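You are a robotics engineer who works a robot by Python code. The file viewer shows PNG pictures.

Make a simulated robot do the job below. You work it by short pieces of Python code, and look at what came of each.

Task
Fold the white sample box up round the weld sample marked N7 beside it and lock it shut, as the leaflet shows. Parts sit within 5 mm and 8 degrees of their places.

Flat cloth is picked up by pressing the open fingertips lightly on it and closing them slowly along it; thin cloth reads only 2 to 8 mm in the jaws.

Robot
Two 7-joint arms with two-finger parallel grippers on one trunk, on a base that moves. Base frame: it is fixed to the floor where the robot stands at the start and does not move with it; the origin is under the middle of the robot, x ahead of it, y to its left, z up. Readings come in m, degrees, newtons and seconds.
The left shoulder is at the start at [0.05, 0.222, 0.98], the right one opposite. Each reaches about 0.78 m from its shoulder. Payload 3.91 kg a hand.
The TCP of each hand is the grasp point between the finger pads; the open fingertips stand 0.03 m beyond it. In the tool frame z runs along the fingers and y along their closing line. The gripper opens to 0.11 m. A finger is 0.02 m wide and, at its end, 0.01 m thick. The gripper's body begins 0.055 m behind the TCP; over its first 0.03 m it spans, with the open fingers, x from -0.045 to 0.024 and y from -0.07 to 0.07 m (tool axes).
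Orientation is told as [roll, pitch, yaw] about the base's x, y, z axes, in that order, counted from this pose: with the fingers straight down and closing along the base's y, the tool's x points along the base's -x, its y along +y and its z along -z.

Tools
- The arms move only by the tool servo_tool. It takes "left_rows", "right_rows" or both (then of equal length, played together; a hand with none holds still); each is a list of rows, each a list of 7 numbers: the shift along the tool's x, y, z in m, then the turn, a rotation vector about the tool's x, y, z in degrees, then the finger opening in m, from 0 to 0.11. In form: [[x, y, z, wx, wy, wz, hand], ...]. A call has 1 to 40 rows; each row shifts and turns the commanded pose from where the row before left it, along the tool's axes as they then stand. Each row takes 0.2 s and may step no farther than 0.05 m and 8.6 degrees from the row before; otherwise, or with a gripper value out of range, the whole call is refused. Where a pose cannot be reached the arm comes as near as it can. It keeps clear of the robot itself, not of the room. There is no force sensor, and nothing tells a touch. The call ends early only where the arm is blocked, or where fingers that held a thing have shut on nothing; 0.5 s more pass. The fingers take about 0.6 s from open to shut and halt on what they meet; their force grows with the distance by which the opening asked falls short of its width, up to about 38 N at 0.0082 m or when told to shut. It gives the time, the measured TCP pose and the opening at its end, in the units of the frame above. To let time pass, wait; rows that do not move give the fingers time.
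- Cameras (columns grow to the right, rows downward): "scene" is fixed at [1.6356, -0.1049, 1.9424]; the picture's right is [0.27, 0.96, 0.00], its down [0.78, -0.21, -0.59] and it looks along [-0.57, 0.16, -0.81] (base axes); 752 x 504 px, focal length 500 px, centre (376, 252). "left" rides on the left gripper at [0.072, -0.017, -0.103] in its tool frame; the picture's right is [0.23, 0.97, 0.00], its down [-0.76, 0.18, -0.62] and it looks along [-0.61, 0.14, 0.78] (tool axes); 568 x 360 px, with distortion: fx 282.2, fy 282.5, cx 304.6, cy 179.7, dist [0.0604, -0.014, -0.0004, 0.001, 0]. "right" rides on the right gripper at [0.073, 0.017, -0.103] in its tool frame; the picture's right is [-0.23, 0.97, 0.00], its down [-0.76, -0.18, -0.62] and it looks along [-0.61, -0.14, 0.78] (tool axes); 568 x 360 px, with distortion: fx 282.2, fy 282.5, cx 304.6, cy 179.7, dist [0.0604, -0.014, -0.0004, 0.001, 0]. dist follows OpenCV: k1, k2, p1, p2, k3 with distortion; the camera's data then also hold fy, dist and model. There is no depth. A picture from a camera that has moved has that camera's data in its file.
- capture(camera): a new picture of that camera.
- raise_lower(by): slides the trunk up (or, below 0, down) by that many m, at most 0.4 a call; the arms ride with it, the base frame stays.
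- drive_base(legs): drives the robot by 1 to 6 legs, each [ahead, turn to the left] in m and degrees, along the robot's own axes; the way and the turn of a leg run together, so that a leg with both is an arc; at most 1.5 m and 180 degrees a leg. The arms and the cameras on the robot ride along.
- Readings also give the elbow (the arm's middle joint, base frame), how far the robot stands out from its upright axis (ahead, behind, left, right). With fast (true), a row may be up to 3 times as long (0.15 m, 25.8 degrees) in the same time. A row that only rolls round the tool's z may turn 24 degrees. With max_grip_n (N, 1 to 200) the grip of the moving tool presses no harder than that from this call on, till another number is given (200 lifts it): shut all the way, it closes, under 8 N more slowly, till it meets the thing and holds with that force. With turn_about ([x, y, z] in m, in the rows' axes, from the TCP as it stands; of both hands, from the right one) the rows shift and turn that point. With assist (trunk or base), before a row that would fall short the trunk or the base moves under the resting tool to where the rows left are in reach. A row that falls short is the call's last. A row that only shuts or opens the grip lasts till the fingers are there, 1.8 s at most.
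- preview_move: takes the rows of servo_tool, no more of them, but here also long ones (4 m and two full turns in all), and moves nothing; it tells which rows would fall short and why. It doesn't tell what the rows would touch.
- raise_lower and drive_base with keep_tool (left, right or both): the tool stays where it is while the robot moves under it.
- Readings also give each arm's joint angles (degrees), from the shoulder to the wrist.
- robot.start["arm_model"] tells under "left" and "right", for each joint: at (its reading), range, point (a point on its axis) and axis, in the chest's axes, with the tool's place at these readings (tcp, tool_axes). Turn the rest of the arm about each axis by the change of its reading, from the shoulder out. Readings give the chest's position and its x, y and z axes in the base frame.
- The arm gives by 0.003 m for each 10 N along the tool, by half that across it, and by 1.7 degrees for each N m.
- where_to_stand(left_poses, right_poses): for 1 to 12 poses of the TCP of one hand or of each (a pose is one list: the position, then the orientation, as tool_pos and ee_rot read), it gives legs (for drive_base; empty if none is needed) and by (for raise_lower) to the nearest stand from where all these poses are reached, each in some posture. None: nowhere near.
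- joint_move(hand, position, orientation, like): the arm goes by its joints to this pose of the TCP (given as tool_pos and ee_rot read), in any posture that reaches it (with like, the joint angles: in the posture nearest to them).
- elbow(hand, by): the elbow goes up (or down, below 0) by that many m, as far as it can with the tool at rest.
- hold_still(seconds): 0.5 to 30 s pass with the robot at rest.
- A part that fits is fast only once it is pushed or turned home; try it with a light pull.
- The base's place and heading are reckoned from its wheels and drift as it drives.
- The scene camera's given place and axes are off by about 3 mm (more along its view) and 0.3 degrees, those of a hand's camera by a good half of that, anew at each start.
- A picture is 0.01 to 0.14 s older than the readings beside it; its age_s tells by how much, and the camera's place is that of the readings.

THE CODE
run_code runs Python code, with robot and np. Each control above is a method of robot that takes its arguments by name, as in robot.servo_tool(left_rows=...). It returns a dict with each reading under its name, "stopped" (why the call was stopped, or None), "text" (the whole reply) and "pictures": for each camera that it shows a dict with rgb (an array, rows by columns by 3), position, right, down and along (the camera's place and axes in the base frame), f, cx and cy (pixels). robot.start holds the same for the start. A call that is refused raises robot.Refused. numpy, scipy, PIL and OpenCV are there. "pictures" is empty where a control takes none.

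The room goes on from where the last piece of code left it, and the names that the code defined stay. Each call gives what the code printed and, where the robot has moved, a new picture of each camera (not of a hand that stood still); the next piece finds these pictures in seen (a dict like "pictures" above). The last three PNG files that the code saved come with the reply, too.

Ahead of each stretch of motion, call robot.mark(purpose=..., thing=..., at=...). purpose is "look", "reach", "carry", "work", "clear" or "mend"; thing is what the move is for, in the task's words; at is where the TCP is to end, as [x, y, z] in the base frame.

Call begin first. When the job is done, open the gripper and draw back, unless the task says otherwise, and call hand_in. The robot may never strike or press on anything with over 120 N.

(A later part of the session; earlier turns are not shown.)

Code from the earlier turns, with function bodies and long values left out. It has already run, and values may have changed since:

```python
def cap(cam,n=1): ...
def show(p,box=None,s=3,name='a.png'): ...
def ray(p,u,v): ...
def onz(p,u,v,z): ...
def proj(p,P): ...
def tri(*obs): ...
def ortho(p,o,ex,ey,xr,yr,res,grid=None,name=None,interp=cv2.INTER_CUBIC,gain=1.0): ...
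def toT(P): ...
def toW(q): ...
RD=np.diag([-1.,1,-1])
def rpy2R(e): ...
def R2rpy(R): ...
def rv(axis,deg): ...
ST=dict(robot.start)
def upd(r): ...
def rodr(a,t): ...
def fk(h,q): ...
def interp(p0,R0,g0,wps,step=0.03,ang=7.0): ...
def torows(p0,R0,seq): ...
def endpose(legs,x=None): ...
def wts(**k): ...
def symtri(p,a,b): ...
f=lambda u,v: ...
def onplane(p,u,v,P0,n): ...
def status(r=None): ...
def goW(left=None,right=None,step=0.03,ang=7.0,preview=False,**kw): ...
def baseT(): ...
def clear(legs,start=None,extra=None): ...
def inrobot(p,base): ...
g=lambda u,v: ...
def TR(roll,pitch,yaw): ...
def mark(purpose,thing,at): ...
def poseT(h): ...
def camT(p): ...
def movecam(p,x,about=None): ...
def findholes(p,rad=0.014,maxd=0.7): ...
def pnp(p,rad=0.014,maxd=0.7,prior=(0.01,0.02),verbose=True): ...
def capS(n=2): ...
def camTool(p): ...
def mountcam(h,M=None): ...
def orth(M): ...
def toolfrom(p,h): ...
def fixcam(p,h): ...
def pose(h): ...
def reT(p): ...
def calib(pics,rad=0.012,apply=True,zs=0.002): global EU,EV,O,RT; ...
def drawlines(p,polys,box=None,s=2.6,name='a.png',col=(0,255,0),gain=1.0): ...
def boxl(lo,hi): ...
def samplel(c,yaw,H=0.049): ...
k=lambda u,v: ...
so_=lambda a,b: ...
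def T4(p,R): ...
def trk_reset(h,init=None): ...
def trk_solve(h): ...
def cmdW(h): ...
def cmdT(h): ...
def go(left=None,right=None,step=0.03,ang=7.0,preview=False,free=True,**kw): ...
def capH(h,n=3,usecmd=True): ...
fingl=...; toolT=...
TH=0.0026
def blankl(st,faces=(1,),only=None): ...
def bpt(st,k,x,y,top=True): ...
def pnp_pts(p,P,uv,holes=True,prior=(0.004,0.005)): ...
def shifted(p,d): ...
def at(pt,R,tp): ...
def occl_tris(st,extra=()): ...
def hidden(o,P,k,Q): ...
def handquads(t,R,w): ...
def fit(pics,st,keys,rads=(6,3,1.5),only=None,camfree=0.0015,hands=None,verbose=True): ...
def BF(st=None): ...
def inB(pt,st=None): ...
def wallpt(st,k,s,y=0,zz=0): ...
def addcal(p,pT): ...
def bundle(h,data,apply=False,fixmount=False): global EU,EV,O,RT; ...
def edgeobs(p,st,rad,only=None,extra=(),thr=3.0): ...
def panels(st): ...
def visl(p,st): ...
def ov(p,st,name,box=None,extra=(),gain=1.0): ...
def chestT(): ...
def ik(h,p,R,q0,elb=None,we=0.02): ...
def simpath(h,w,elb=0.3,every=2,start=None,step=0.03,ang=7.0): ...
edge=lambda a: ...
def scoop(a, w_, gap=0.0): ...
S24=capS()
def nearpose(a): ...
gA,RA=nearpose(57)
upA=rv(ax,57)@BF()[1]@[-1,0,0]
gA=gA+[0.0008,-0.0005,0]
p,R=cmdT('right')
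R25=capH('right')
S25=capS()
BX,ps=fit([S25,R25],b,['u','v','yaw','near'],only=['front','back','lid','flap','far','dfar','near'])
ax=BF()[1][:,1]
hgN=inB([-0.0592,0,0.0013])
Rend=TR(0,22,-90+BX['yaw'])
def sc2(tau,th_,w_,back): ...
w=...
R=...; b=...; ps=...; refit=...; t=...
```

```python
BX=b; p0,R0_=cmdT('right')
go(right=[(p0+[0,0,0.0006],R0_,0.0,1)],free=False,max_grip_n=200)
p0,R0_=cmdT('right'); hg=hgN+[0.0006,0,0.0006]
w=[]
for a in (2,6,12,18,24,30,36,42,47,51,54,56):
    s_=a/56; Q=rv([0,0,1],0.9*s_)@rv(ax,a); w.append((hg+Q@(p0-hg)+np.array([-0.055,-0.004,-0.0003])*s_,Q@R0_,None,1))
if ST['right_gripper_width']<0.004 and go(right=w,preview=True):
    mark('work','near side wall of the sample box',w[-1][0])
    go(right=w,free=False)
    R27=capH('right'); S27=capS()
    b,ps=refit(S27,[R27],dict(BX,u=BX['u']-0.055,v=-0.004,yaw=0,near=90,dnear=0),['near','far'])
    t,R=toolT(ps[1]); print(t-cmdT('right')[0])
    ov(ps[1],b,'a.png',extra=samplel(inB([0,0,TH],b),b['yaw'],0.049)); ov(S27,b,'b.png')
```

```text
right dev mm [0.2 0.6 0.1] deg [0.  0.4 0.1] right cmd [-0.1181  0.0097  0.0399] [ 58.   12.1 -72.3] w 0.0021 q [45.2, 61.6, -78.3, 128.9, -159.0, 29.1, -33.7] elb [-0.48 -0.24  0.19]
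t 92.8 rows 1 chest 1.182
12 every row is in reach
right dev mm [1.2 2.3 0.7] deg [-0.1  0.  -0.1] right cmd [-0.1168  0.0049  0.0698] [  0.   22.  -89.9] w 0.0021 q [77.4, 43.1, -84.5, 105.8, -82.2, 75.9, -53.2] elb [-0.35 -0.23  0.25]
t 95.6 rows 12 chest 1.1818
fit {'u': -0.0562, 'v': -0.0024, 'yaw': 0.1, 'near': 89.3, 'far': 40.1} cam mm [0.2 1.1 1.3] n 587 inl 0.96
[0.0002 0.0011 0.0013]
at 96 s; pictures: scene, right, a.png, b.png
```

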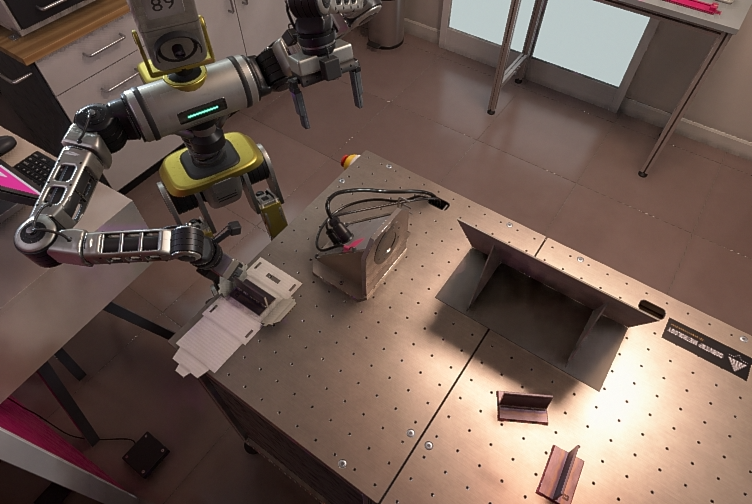

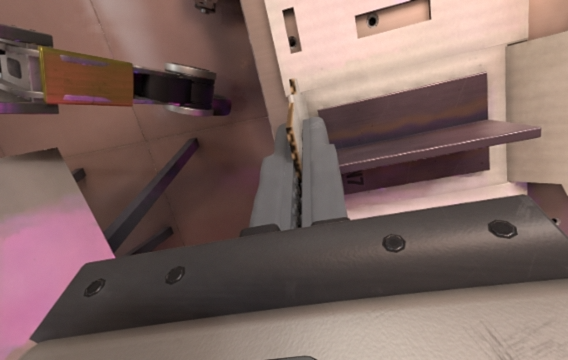

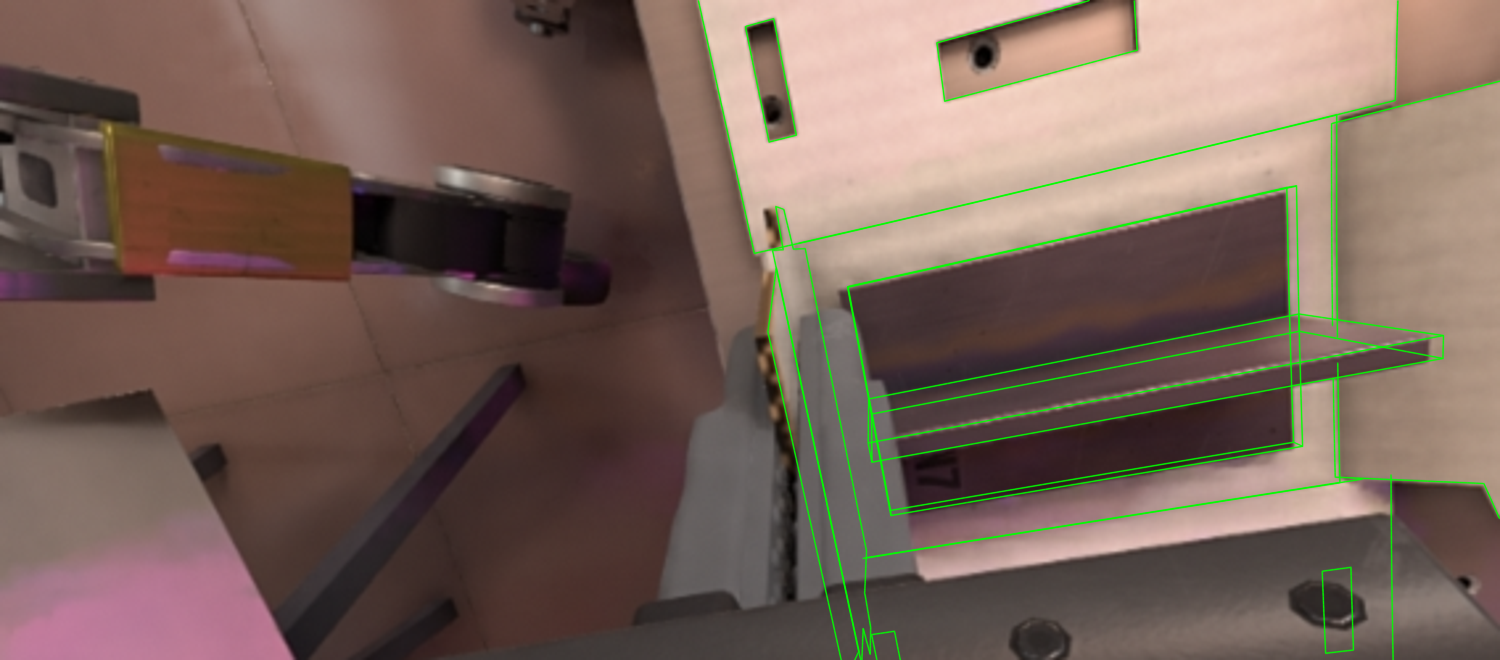

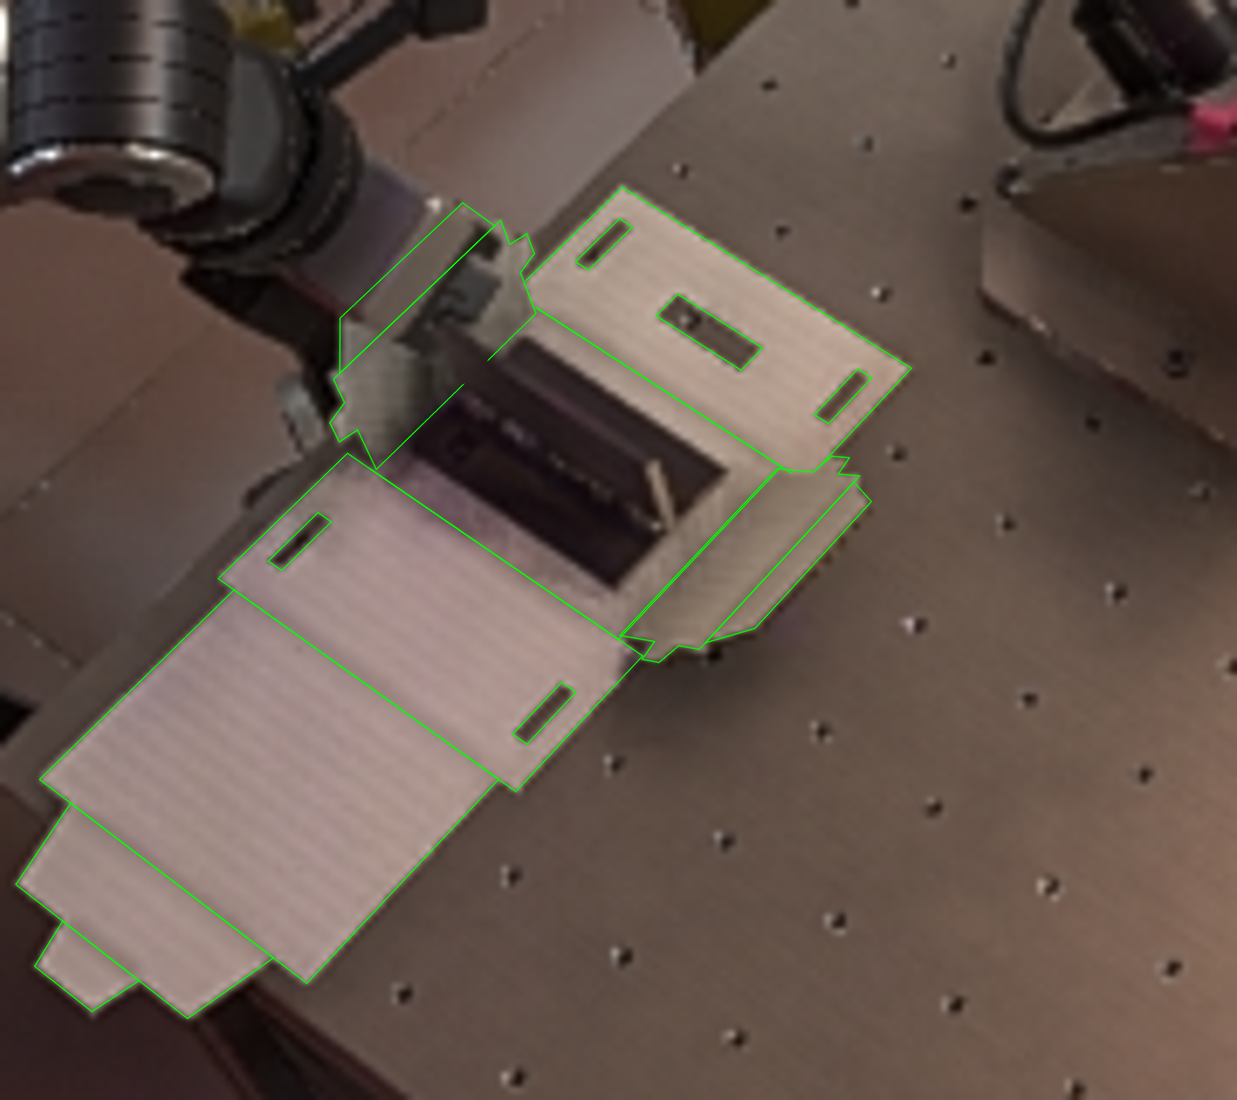

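```python
BX=b
def RL(rho,yaw=0,pitch=0): return rv([0,0,1],BX['yaw'])@rv([1,0,0],-rho)@rv([0,1,0],pitch)@rv([0,0,1],yaw)@RD
wL=0.056; F2=lambda w_,d=0.0,x=0.0:[x,w_/2,0.03-d]
preL=at(inB([0.044,0.106,0.012]),RL(3.5),F2(wL))
w=[([0.0,0.16,0.27],RL(3,-8,-5),wL),(preL+[0,0.015,0.09],RL(3.5),wL),(preL+[0,0.002,0.015],RL(3.5),wL,3),(preL,RL(3.5),wL,2)]
def fe(th_,r=0.059): return inB([0.044,0.0425+r*np.cos(np.radians(th_)),0.001+r*np.sin(np.radians(th_))])
wf=[(at(fe(a),RL(r_),F2(wL)),RL(r_),wL) for a,r_ in ((0,3.5),(20,8),(45,20),(70,30))]
ok=go(left=w+wf,preview=True,step=0.04); _=simpath('left',w+wf,step=0.04)
```

```text
21 every row is in reach
0 [ 123.   36.  -77.   87.  -73.  115. -120.] err 0.001 elb [-0.06  0.5   0.44] wr [-0.03  0.26  0.6 ]
2 [ 111.   32.  -70.   92.  -79.  115. -108.] err 0.001 elb [-0.03  0.47  0.4 ] wr [-0.02  0.23  0.55]
4 [ 99.  27. -65.  94. -87. 115. -99.] err 0.001 elb [-0.02  0.44  0.35] wr [-0.02  0.19  0.49]
6 [ 88.  22. -64.  94. -94. 113. -93.] err 0.000 elb [-0.01  0.41  0.3 ] wr [-0.02  0.15  0.43]
8 [ 88.  20. -77.  91. -93.  99. -88.] err 0.000 elb [-0.01  0.4   0.3 ] wr [-0.01  0.12  0.36]
10 [ 89.  17. -89.  87. -91.  87. -87.] err 0.000 elb [-0.02  0.39  0.3 ] wr [-0.01  0.1   0.3 ]
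12 [  90.   14. -100.   84.  -89.   77.  -87.] err 0.000 elb [-0.02  0.38  0.3 ] wr [-0.01  0.09  0.25]
14 [  91.   13. -104.   83.  -88.   73.  -87.] err 0.000 elb [-0.02  0.37  0.3 ] wr [-0.01  0.09  0.23]
16 [  91.   16. -102.   86.  -89.   70.  -87.] err 0.000 elb [-0.02  0.38  0.3 ] wr [-0.01  0.1   0.24]
18 [ 90.  22. -98.  93. -92.  62. -86.] err 0.000 elb [-0.01  0.42  0.3 ] wr [-0.01  0.13  0.26]
20 [ 90.  25. -98.  96. -93.  53. -85.] err 0.000 elb [-0.01  0.43  0.3 ] wr [-0.01  0.15  0.26]
at 96 s; pictures: scene
```

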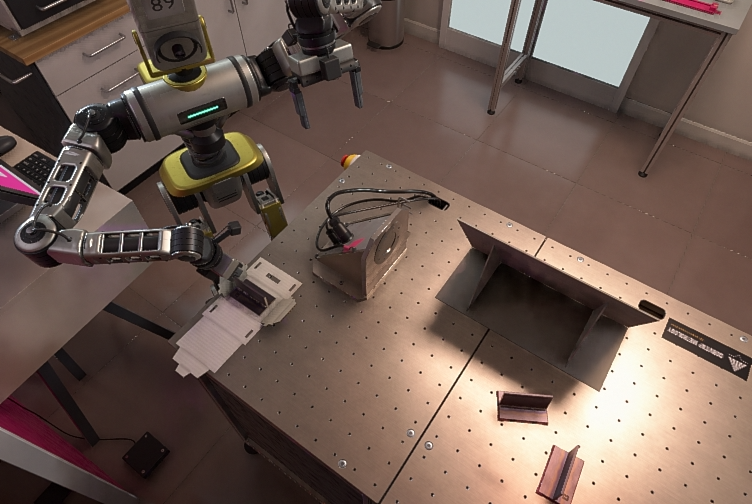

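```python
w=[([0.0,0.17,0.27],RL(3,-8,-5),wL),(preL+[0,0.03,0.09],RL(3.5),wL),(preL+[0,0.02,0.02],RL(3.5),wL,3),(preL+[0,0.006,0.004],RL(3.5),wL,1),(preL,RL(3.5),wL,1)]
mark('reach','front wall of the sample box',preL)
go(left=w,step=0.04)
L28=capH('left'); S28=capS(); R28=capH('right')
L28T,_=pnp(L28,0.008,prior=(0.004,0.004))
b,ps=fit([S28,L28T,R28],BX,['u','v','yaw','far'],camfree=0.003)
t,R=toolT(ps[1]); offL=t-cmdT('left')[0]; print(offL,R2rpy(R))
ov(ps[1],b,'a.png'); ov(S28,b,'b.png',extra=fingl(t,R,wL))
```

```text
left dev mm [-1.   1.4  0. ] deg [-0.   0.   0.1] left cmd [-0.0131  0.0786  0.0435] [-3.4  0.1  0.1] w 0.0564 q [102.2, 8.9, -120.0, 83.4, -73.3, 60.8, -89.0] elb [-0.03  0.35  0.35]
t 99.0 rows 15 chest 1.1803
holes 5 med err 0.24 bad 0 dpos mm [-1.0602 -3.3131  0.845 ] drot [0.2352 0.0318 0.2861]
fit {'u': -0.0568, 'v': -0.0027, 'yaw': 0.2, 'far': 40.0} cam mm [-0.1  0.3 -1.1 -0.3  0.7  1. ] n 626 inl 0.95
[-0.0013 -0.0022 -0.0003] [-3.1658  0.1123  0.3651]
at 99 s; pictures: scene, left, a.png, b.png
```

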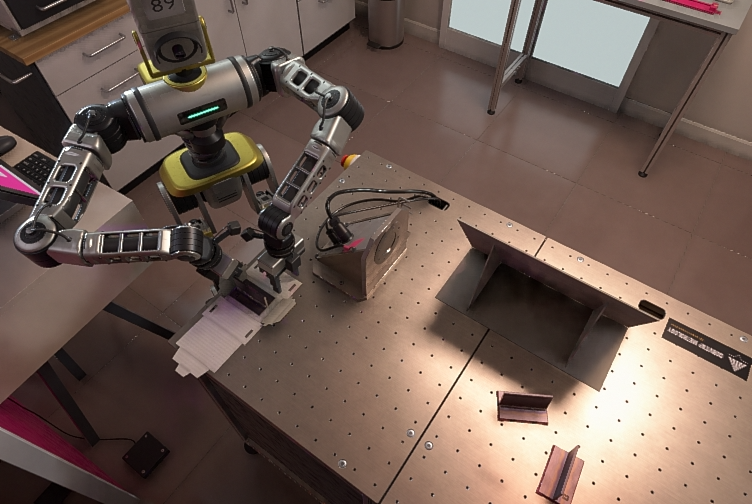

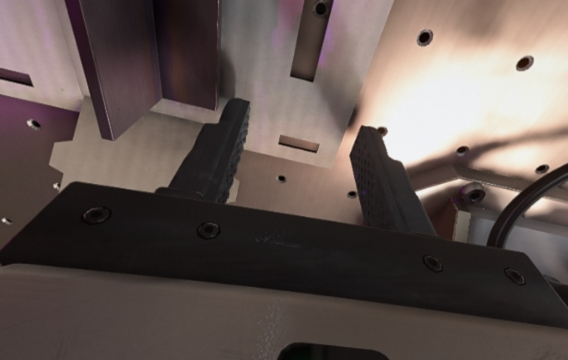

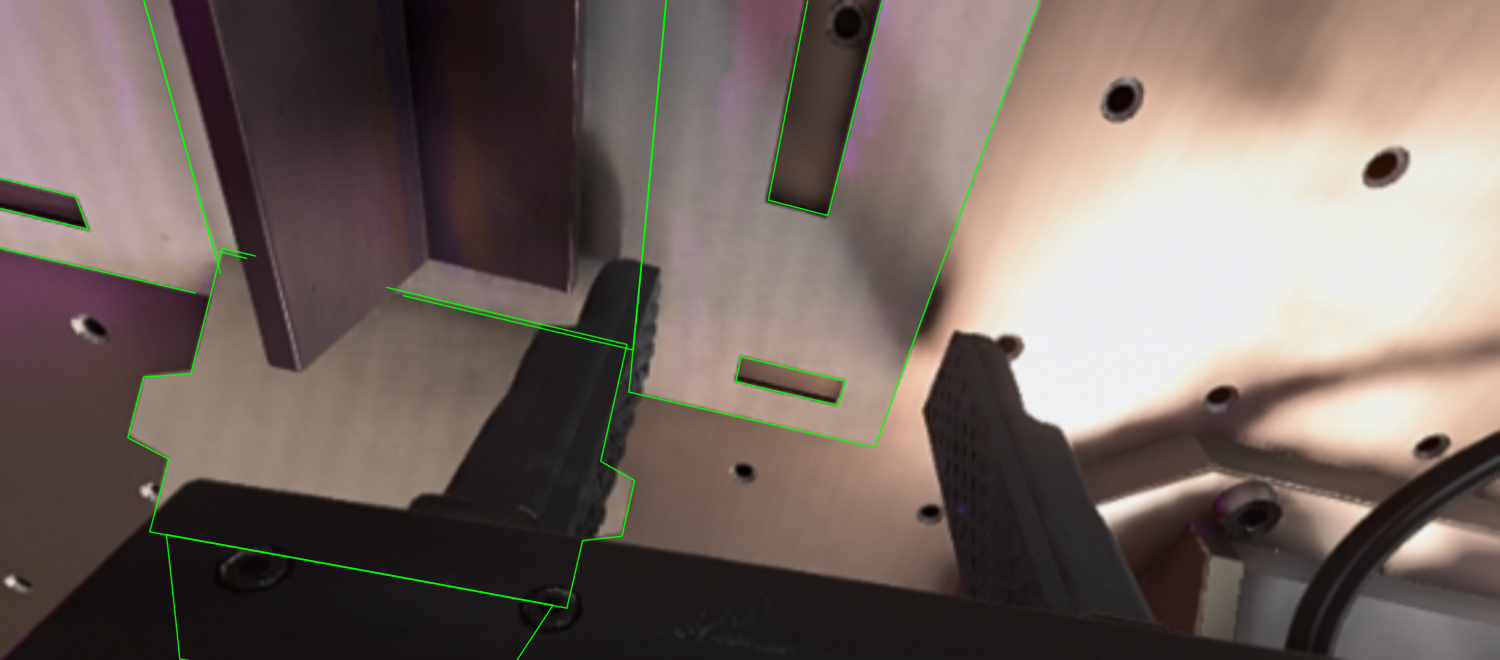

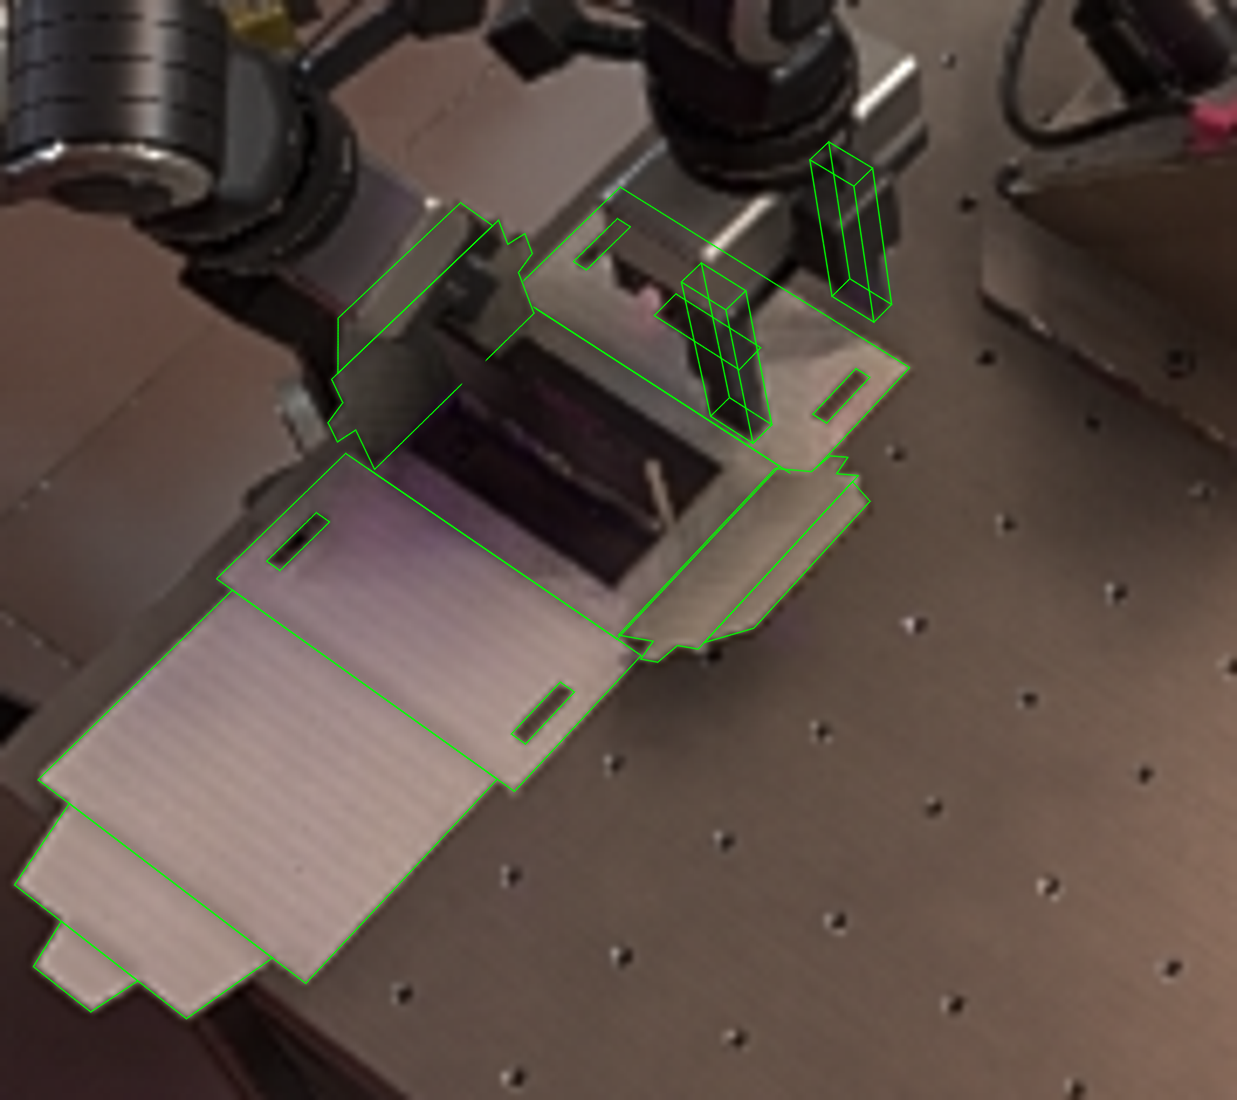

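```python
BX=b; offL=np.array([-0.0013,-0.0022,0.0])
def LP(pt,R,tp): return at(pt,R,tp)-offL
w=[(LP(inB([0.044,0.105,0.003]),RL(3.5),F2(wL)),RL(3.5),None,2),(LP(inB([0.044,0.104,0.0]),RL(3.5),F2(wL)),RL(3.5),None,1),(LP(inB([0.044,0.0982,0.0]),RL(3.5),F2(wL)),RL(3.5),None,3)]
def fe(th_,r): return inB([0.044,0.0425+r*np.cos(np.radians(th_)),0.0003+r*np.sin(np.radians(th_))])
for a,r_ in ((3,4),(8,6),(14,10),(21,14),(28,18),(35,22),(42,26),(49,29),(56,30),(62,30),(66,30),(69,30)):
    w.append((LP(fe(a,0.0555-0.002*a/69),RL(r_),F2(wL)),RL(r_),None,1))
if go(left=w,preview=True):
    mark('work','front wall of the sample box',w[-1][0])
    go(left=w,free=False)
    L29=capH('left'); S29=capS(); R29=capH('right')
    b=dict(BX,front=69)
    ov(shifted(L29,offL),b,'a.png'); ov(S29,b,'b.png'); ov(R29,b,'c.png')
```

```text
18 every row is in reach
left dev mm [ 0.1 -2.5  0.8] deg [-0.  -0.   0.1] left cmd [-0.0116  0.052   0.0902] [-30.    0.    0.2] w 0.0564 q [103.1, 21.5, -115.4, 95.8, -81.4, 38.8, -85.6] elb [-0.02  0.42  0.36]
t 102.9 rows 18 chest 1.1805
at 103 s; pictures: scene, left, a.png, b.png, c.png
```

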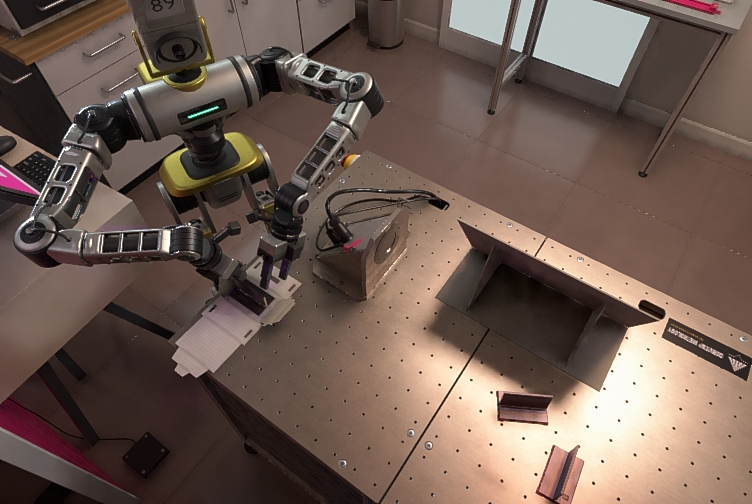

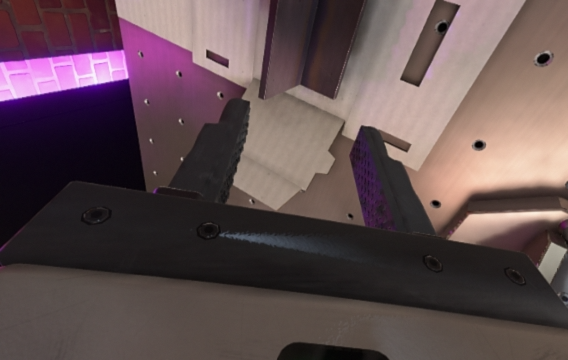

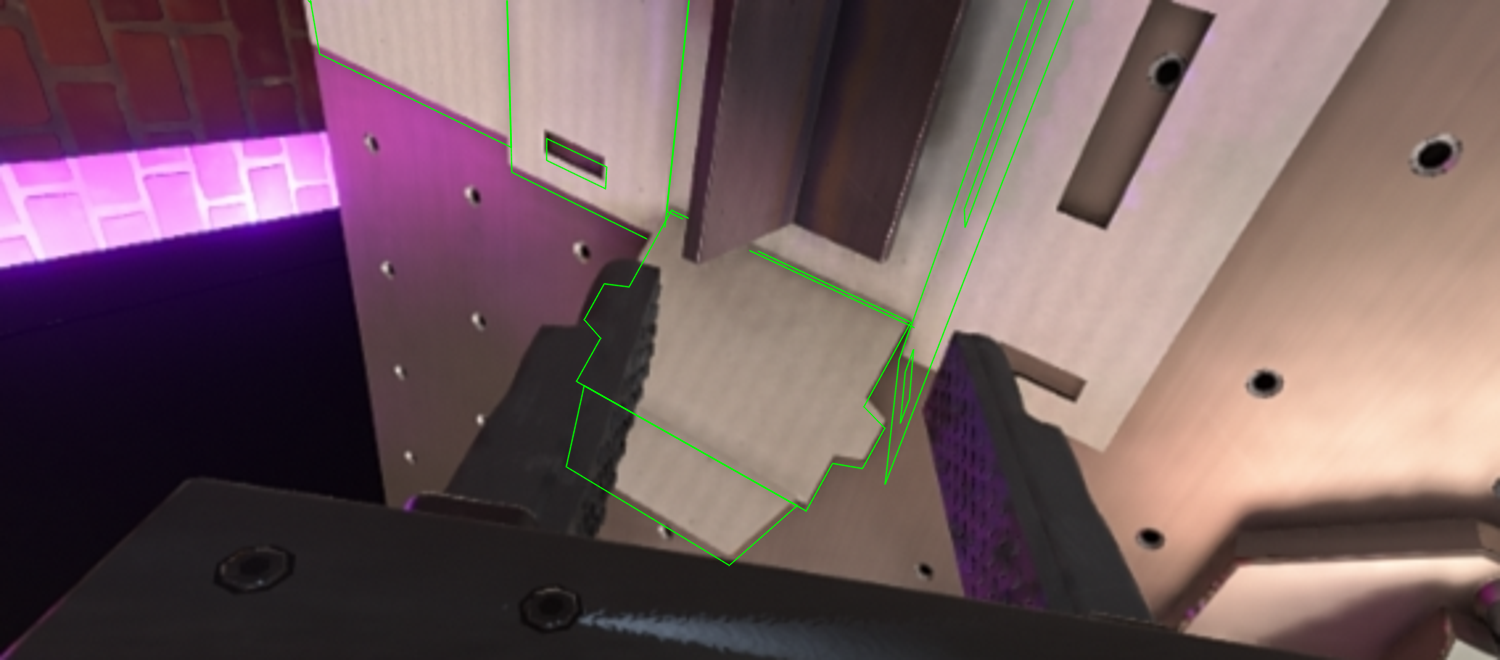

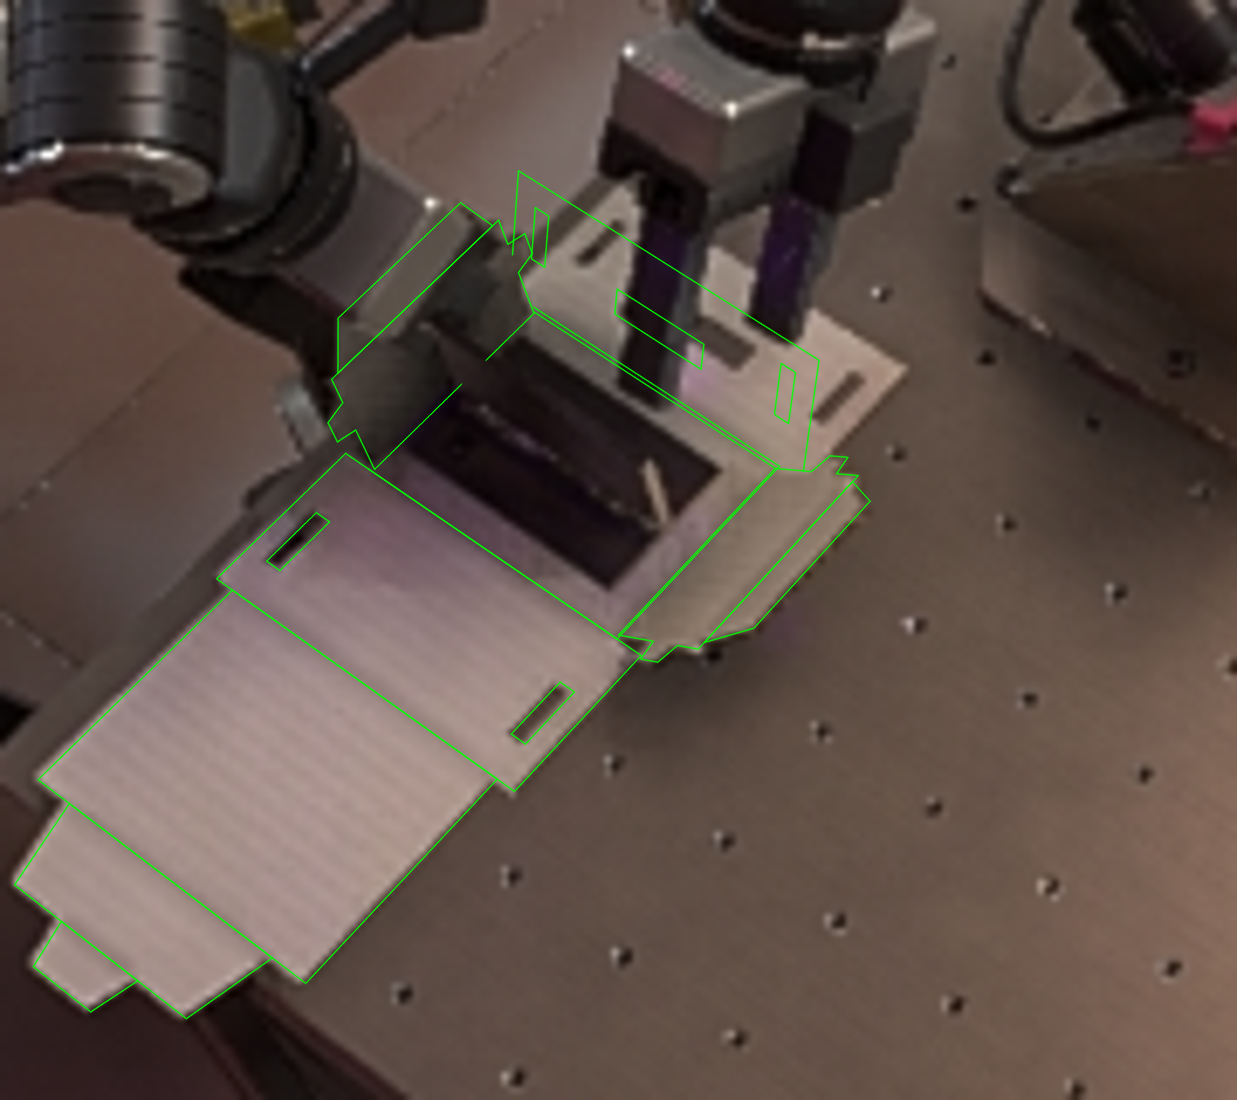

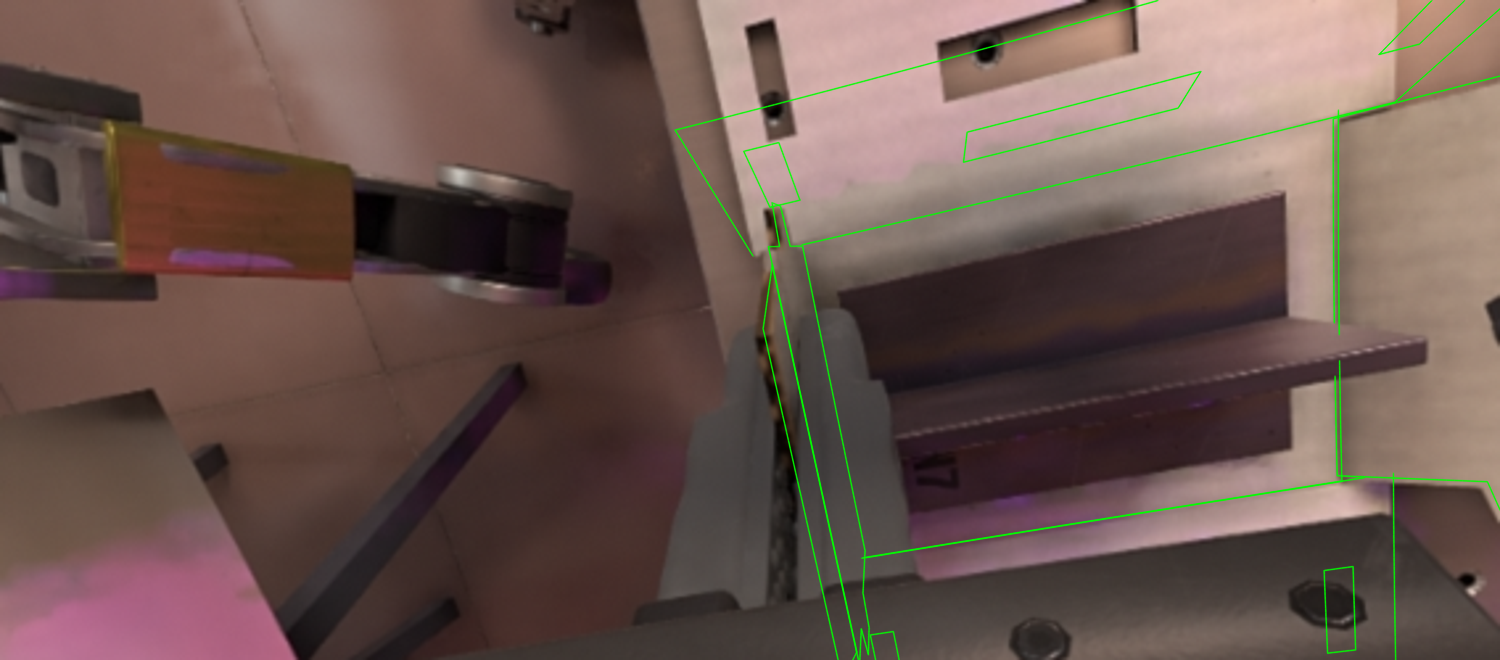

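```python
L29T,_=pnp(L29,0.008,prior=(0.004,0.004))
BX,ps=fit([S29,L29T,R29],BX,['u','v','yaw','far','front'],camfree=0.003); t,R=toolT(ps[1]); print(t-cmdT('left')[0])
BX['front']=0; offL=np.array([-0.001,-0.002,0.0])
pA,RA=cmdT('right'); hb=inB([0,-0.0425,0]); axU=BF()[1][:,0]
tilt=lambda a:(hb+rv(axU,a)@(pA-hb),rv(axU,a)@RA)
e7=hb+rv(axU,7)@(inB([0.040,0.1015,0])-hb)
tgt=LP(e7+[0,0.002,0],RL(30),F2(wL,0.012))
wl=[(tgt+[0,0.008,0.03],RL(30),None,3),(tgt+[0,0.012,0.004],RL(30),None,3),(tgt+[0,0.008,0.0],RL(30),None,1),(tgt,RL(30),None,2)]
wr=[(*tilt(a),None,1) for a in (1.5,3.5,5.5,7)]
if go(left=wl,right=wr,preview=True):
    mark('mend','front wall of the sample box',tgt)
    go(left=wl,right=wr,free=False)
    L30=capH('left'); S30=capS(); R30=capH('right')
    tl=[(P-hb)@rv(axU,7).T+hb for P in blankl(BX,only=['base','front','far'])]
    _=drawlines(shifted(L30,offL),tl,(0,0,568,250),2.6,'a.png'); _=drawlines(S30,tl,(190,220,340,350),8,'b.png')
```

```text
holes 12 med err 0.4 bad 3 dpos mm [ 1.4157 -2.5833  1.5217] drot [-0.052   0.5075  0.1647]
fit {'u': -0.0574, 'v': -0.0035, 'yaw': -0.1, 'far': 40.1, 'front': 0.8} cam mm [-0.  -0.4 -1.5 -0.7  0.1  1.4] n 705 inl 0.97
[ 0.0006 -0.0029 -0.0006]
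9 every row is in reach
left dev mm [-0.3 -1.5 -0.3] deg [ 0.  -0.  -0.1] left cmd [-0.0163  0.0855  0.0471] [-30.    0.   -0.1] w 0.0564 q [99.8, 26.1, -119.4, 100.9, -89.4, 34.0, -83.0] elb [-0.01  0.44  0.34]
right dev mm [ 1.  -0.2  0.6] deg [-0.  -0.  -0.1] right cmd [-0.1168 -0.004   0.0755] [  0.   29.  -89.9] w 0.0021 q [74.9, 46.2, -81.5, 103.4, -75.8, 74.6, -60.2] elb [-0.37 -0.24  0.25]
t 105.0 rows 9 chest 1.1805
at 105 s; pictures: scene, right, left, a.png, b.png
```

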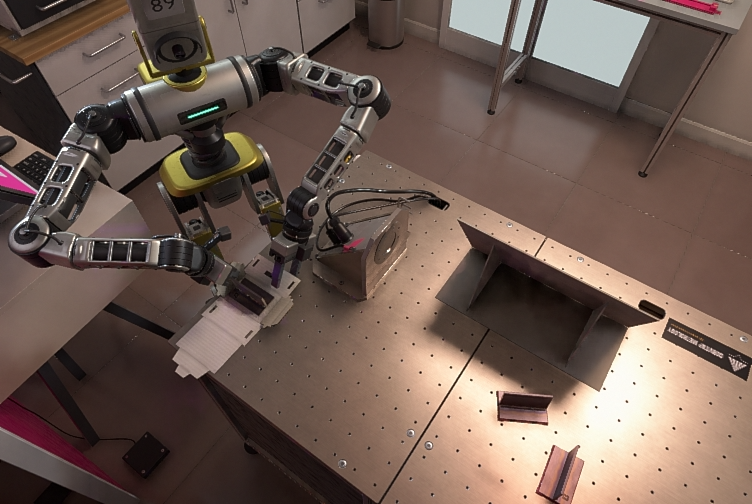

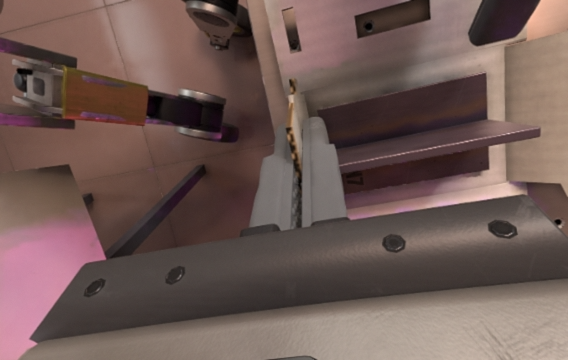

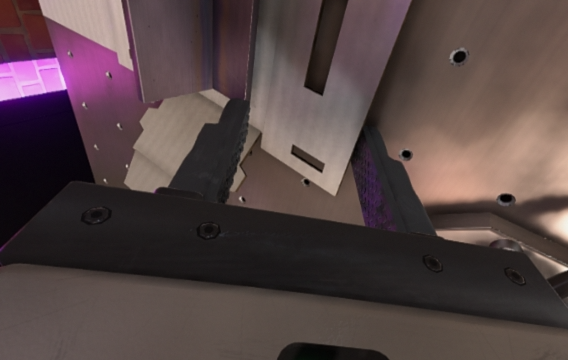

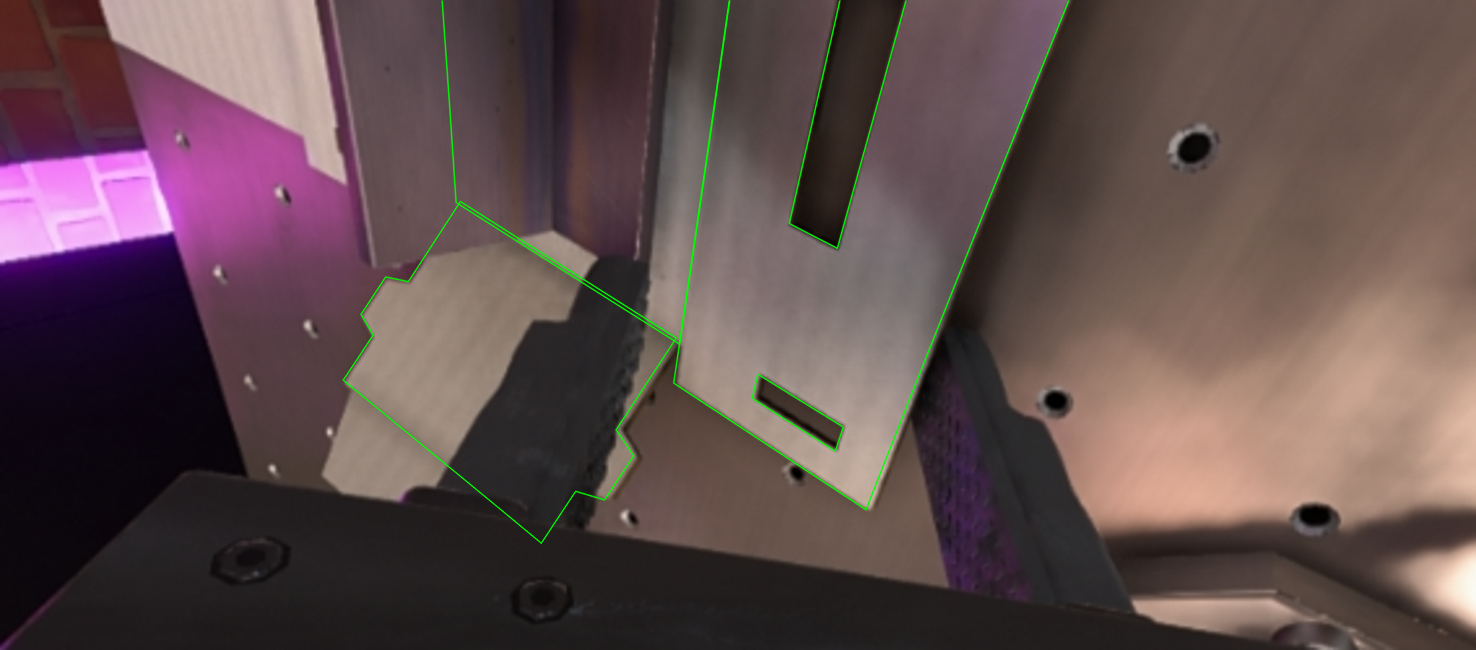

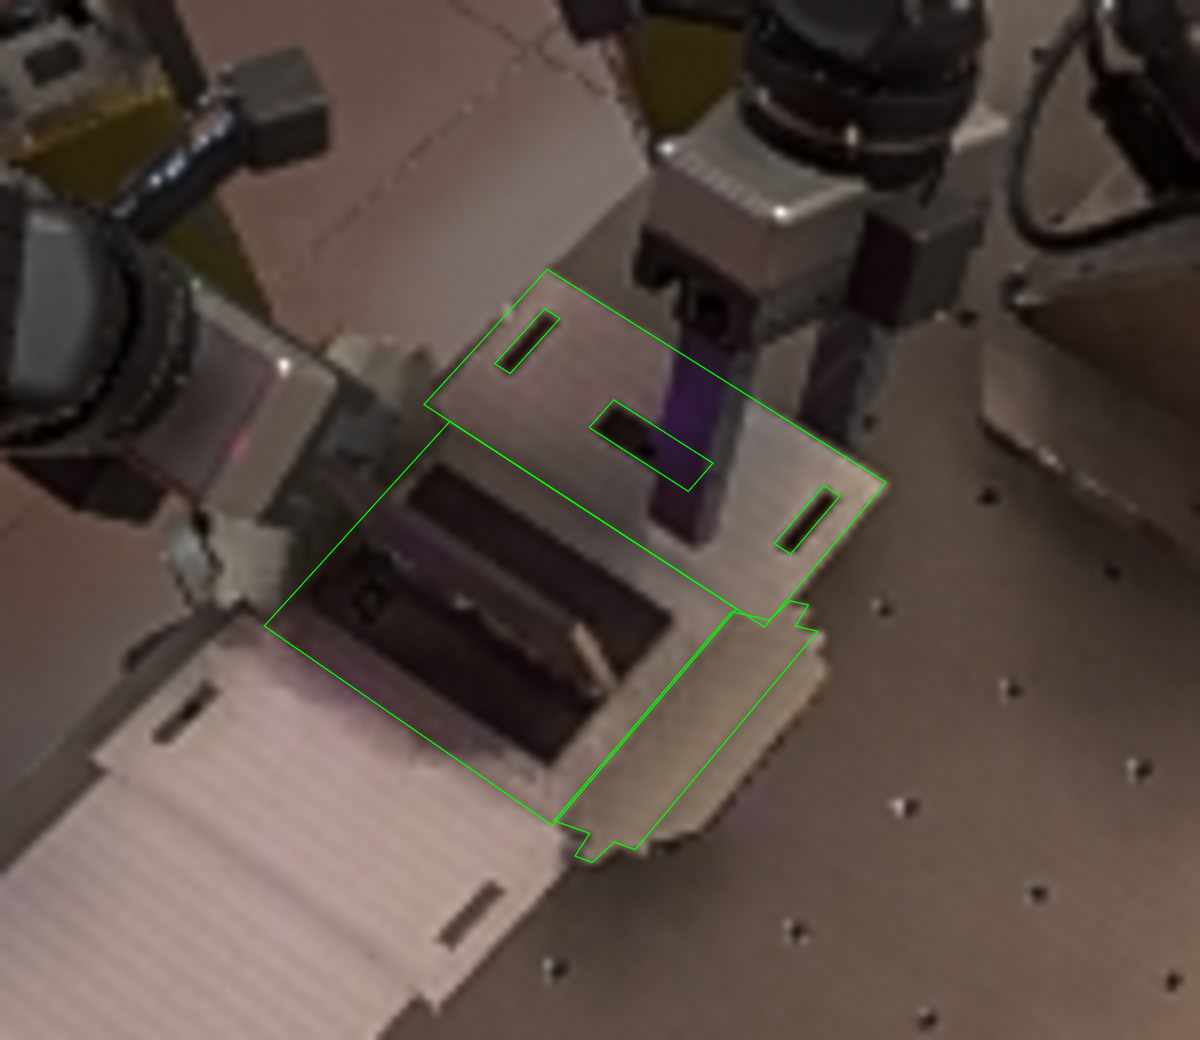

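```python
def FE(th_,r=0.0575,u=0.040):
    c_,s_=np.cos(np.radians(th_)),np.sin(np.radians(th_)); return inB([u,0.0425+r*c_+0.0013*s_,0.0013+r*s_-0.0013*c_])
wl=[(LP(e7+[0,-0.0015,0],RL(30),F2(wL,0.012)),RL(30),None,1)]+[(LP(FE(a),RL(30),F2(wL,0.012)),RL(30),None,1) for a in (17.5,19,22,27,33,39,45)]
wr=[(*tilt(a),None,1) for a in (7,5,3,1.2,0)]
wr[-1]=(wr[-1][0]-[0,0,0.0006],)+wr[-1][1:]
mark('work','front wall of the sample box',wl[-1][0])
go(left=wl,right=wr,free=False)
L31=capH('left'); S31=capS(); R31=capH('right')
b,ps=fit([S31,shifted(L31,offL),R31],dict(BX,front=45),['u','v','yaw','far','front'],camfree=0.002)
t,R=toolT(ps[1]); print(t-cmdT('left')[0],'edge in tool',R.T@(wallpt(b,'front',0.059,-0.04,-0.0013)-t))
ov(ps[1],b,'a.png'); ov(S31,b,'b.png'); ov(ps[2],b,'c.png')
```

```text
left dev mm [-0.5 -1.6  1.1] deg [ 0.1  0.  -0.2] left cmd [-0.0163  0.0672  0.0706] [-30.    0.   -0.1] w 0.0564 q [102.1, 23.5, -117.7, 98.9, -84.9, 36.3, -84.1] elb [-0.02  0.43  0.35]
right dev mm [2.2 0.5 1.2] deg [ 0.2  0.4 -0.3] right cmd [-0.1168  0.0049  0.0692] [  0.   22.  -89.9] w 0.0021 q [77.1, 43.1, -84.2, 105.3, -81.9, 76.2, -53.5] elb [-0.35 -0.23  0.25]
t 107.0 rows 8 chest 1.1806
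fit {'u': -0.0568, 'v': -0.0044, 'yaw': -0.1, 'far': 40.9, 'front': 44.7} cam mm [ 1.2 -0.6 -0.3  0.  -0.5  0.4] n 726 inl 0.95
[ 0.0002 -0.0026 -0.0003] edge in tool [0.0005 0.0283 0.0165]
at 107 s; pictures: scene, right, left, a.png, b.png, c.png
```

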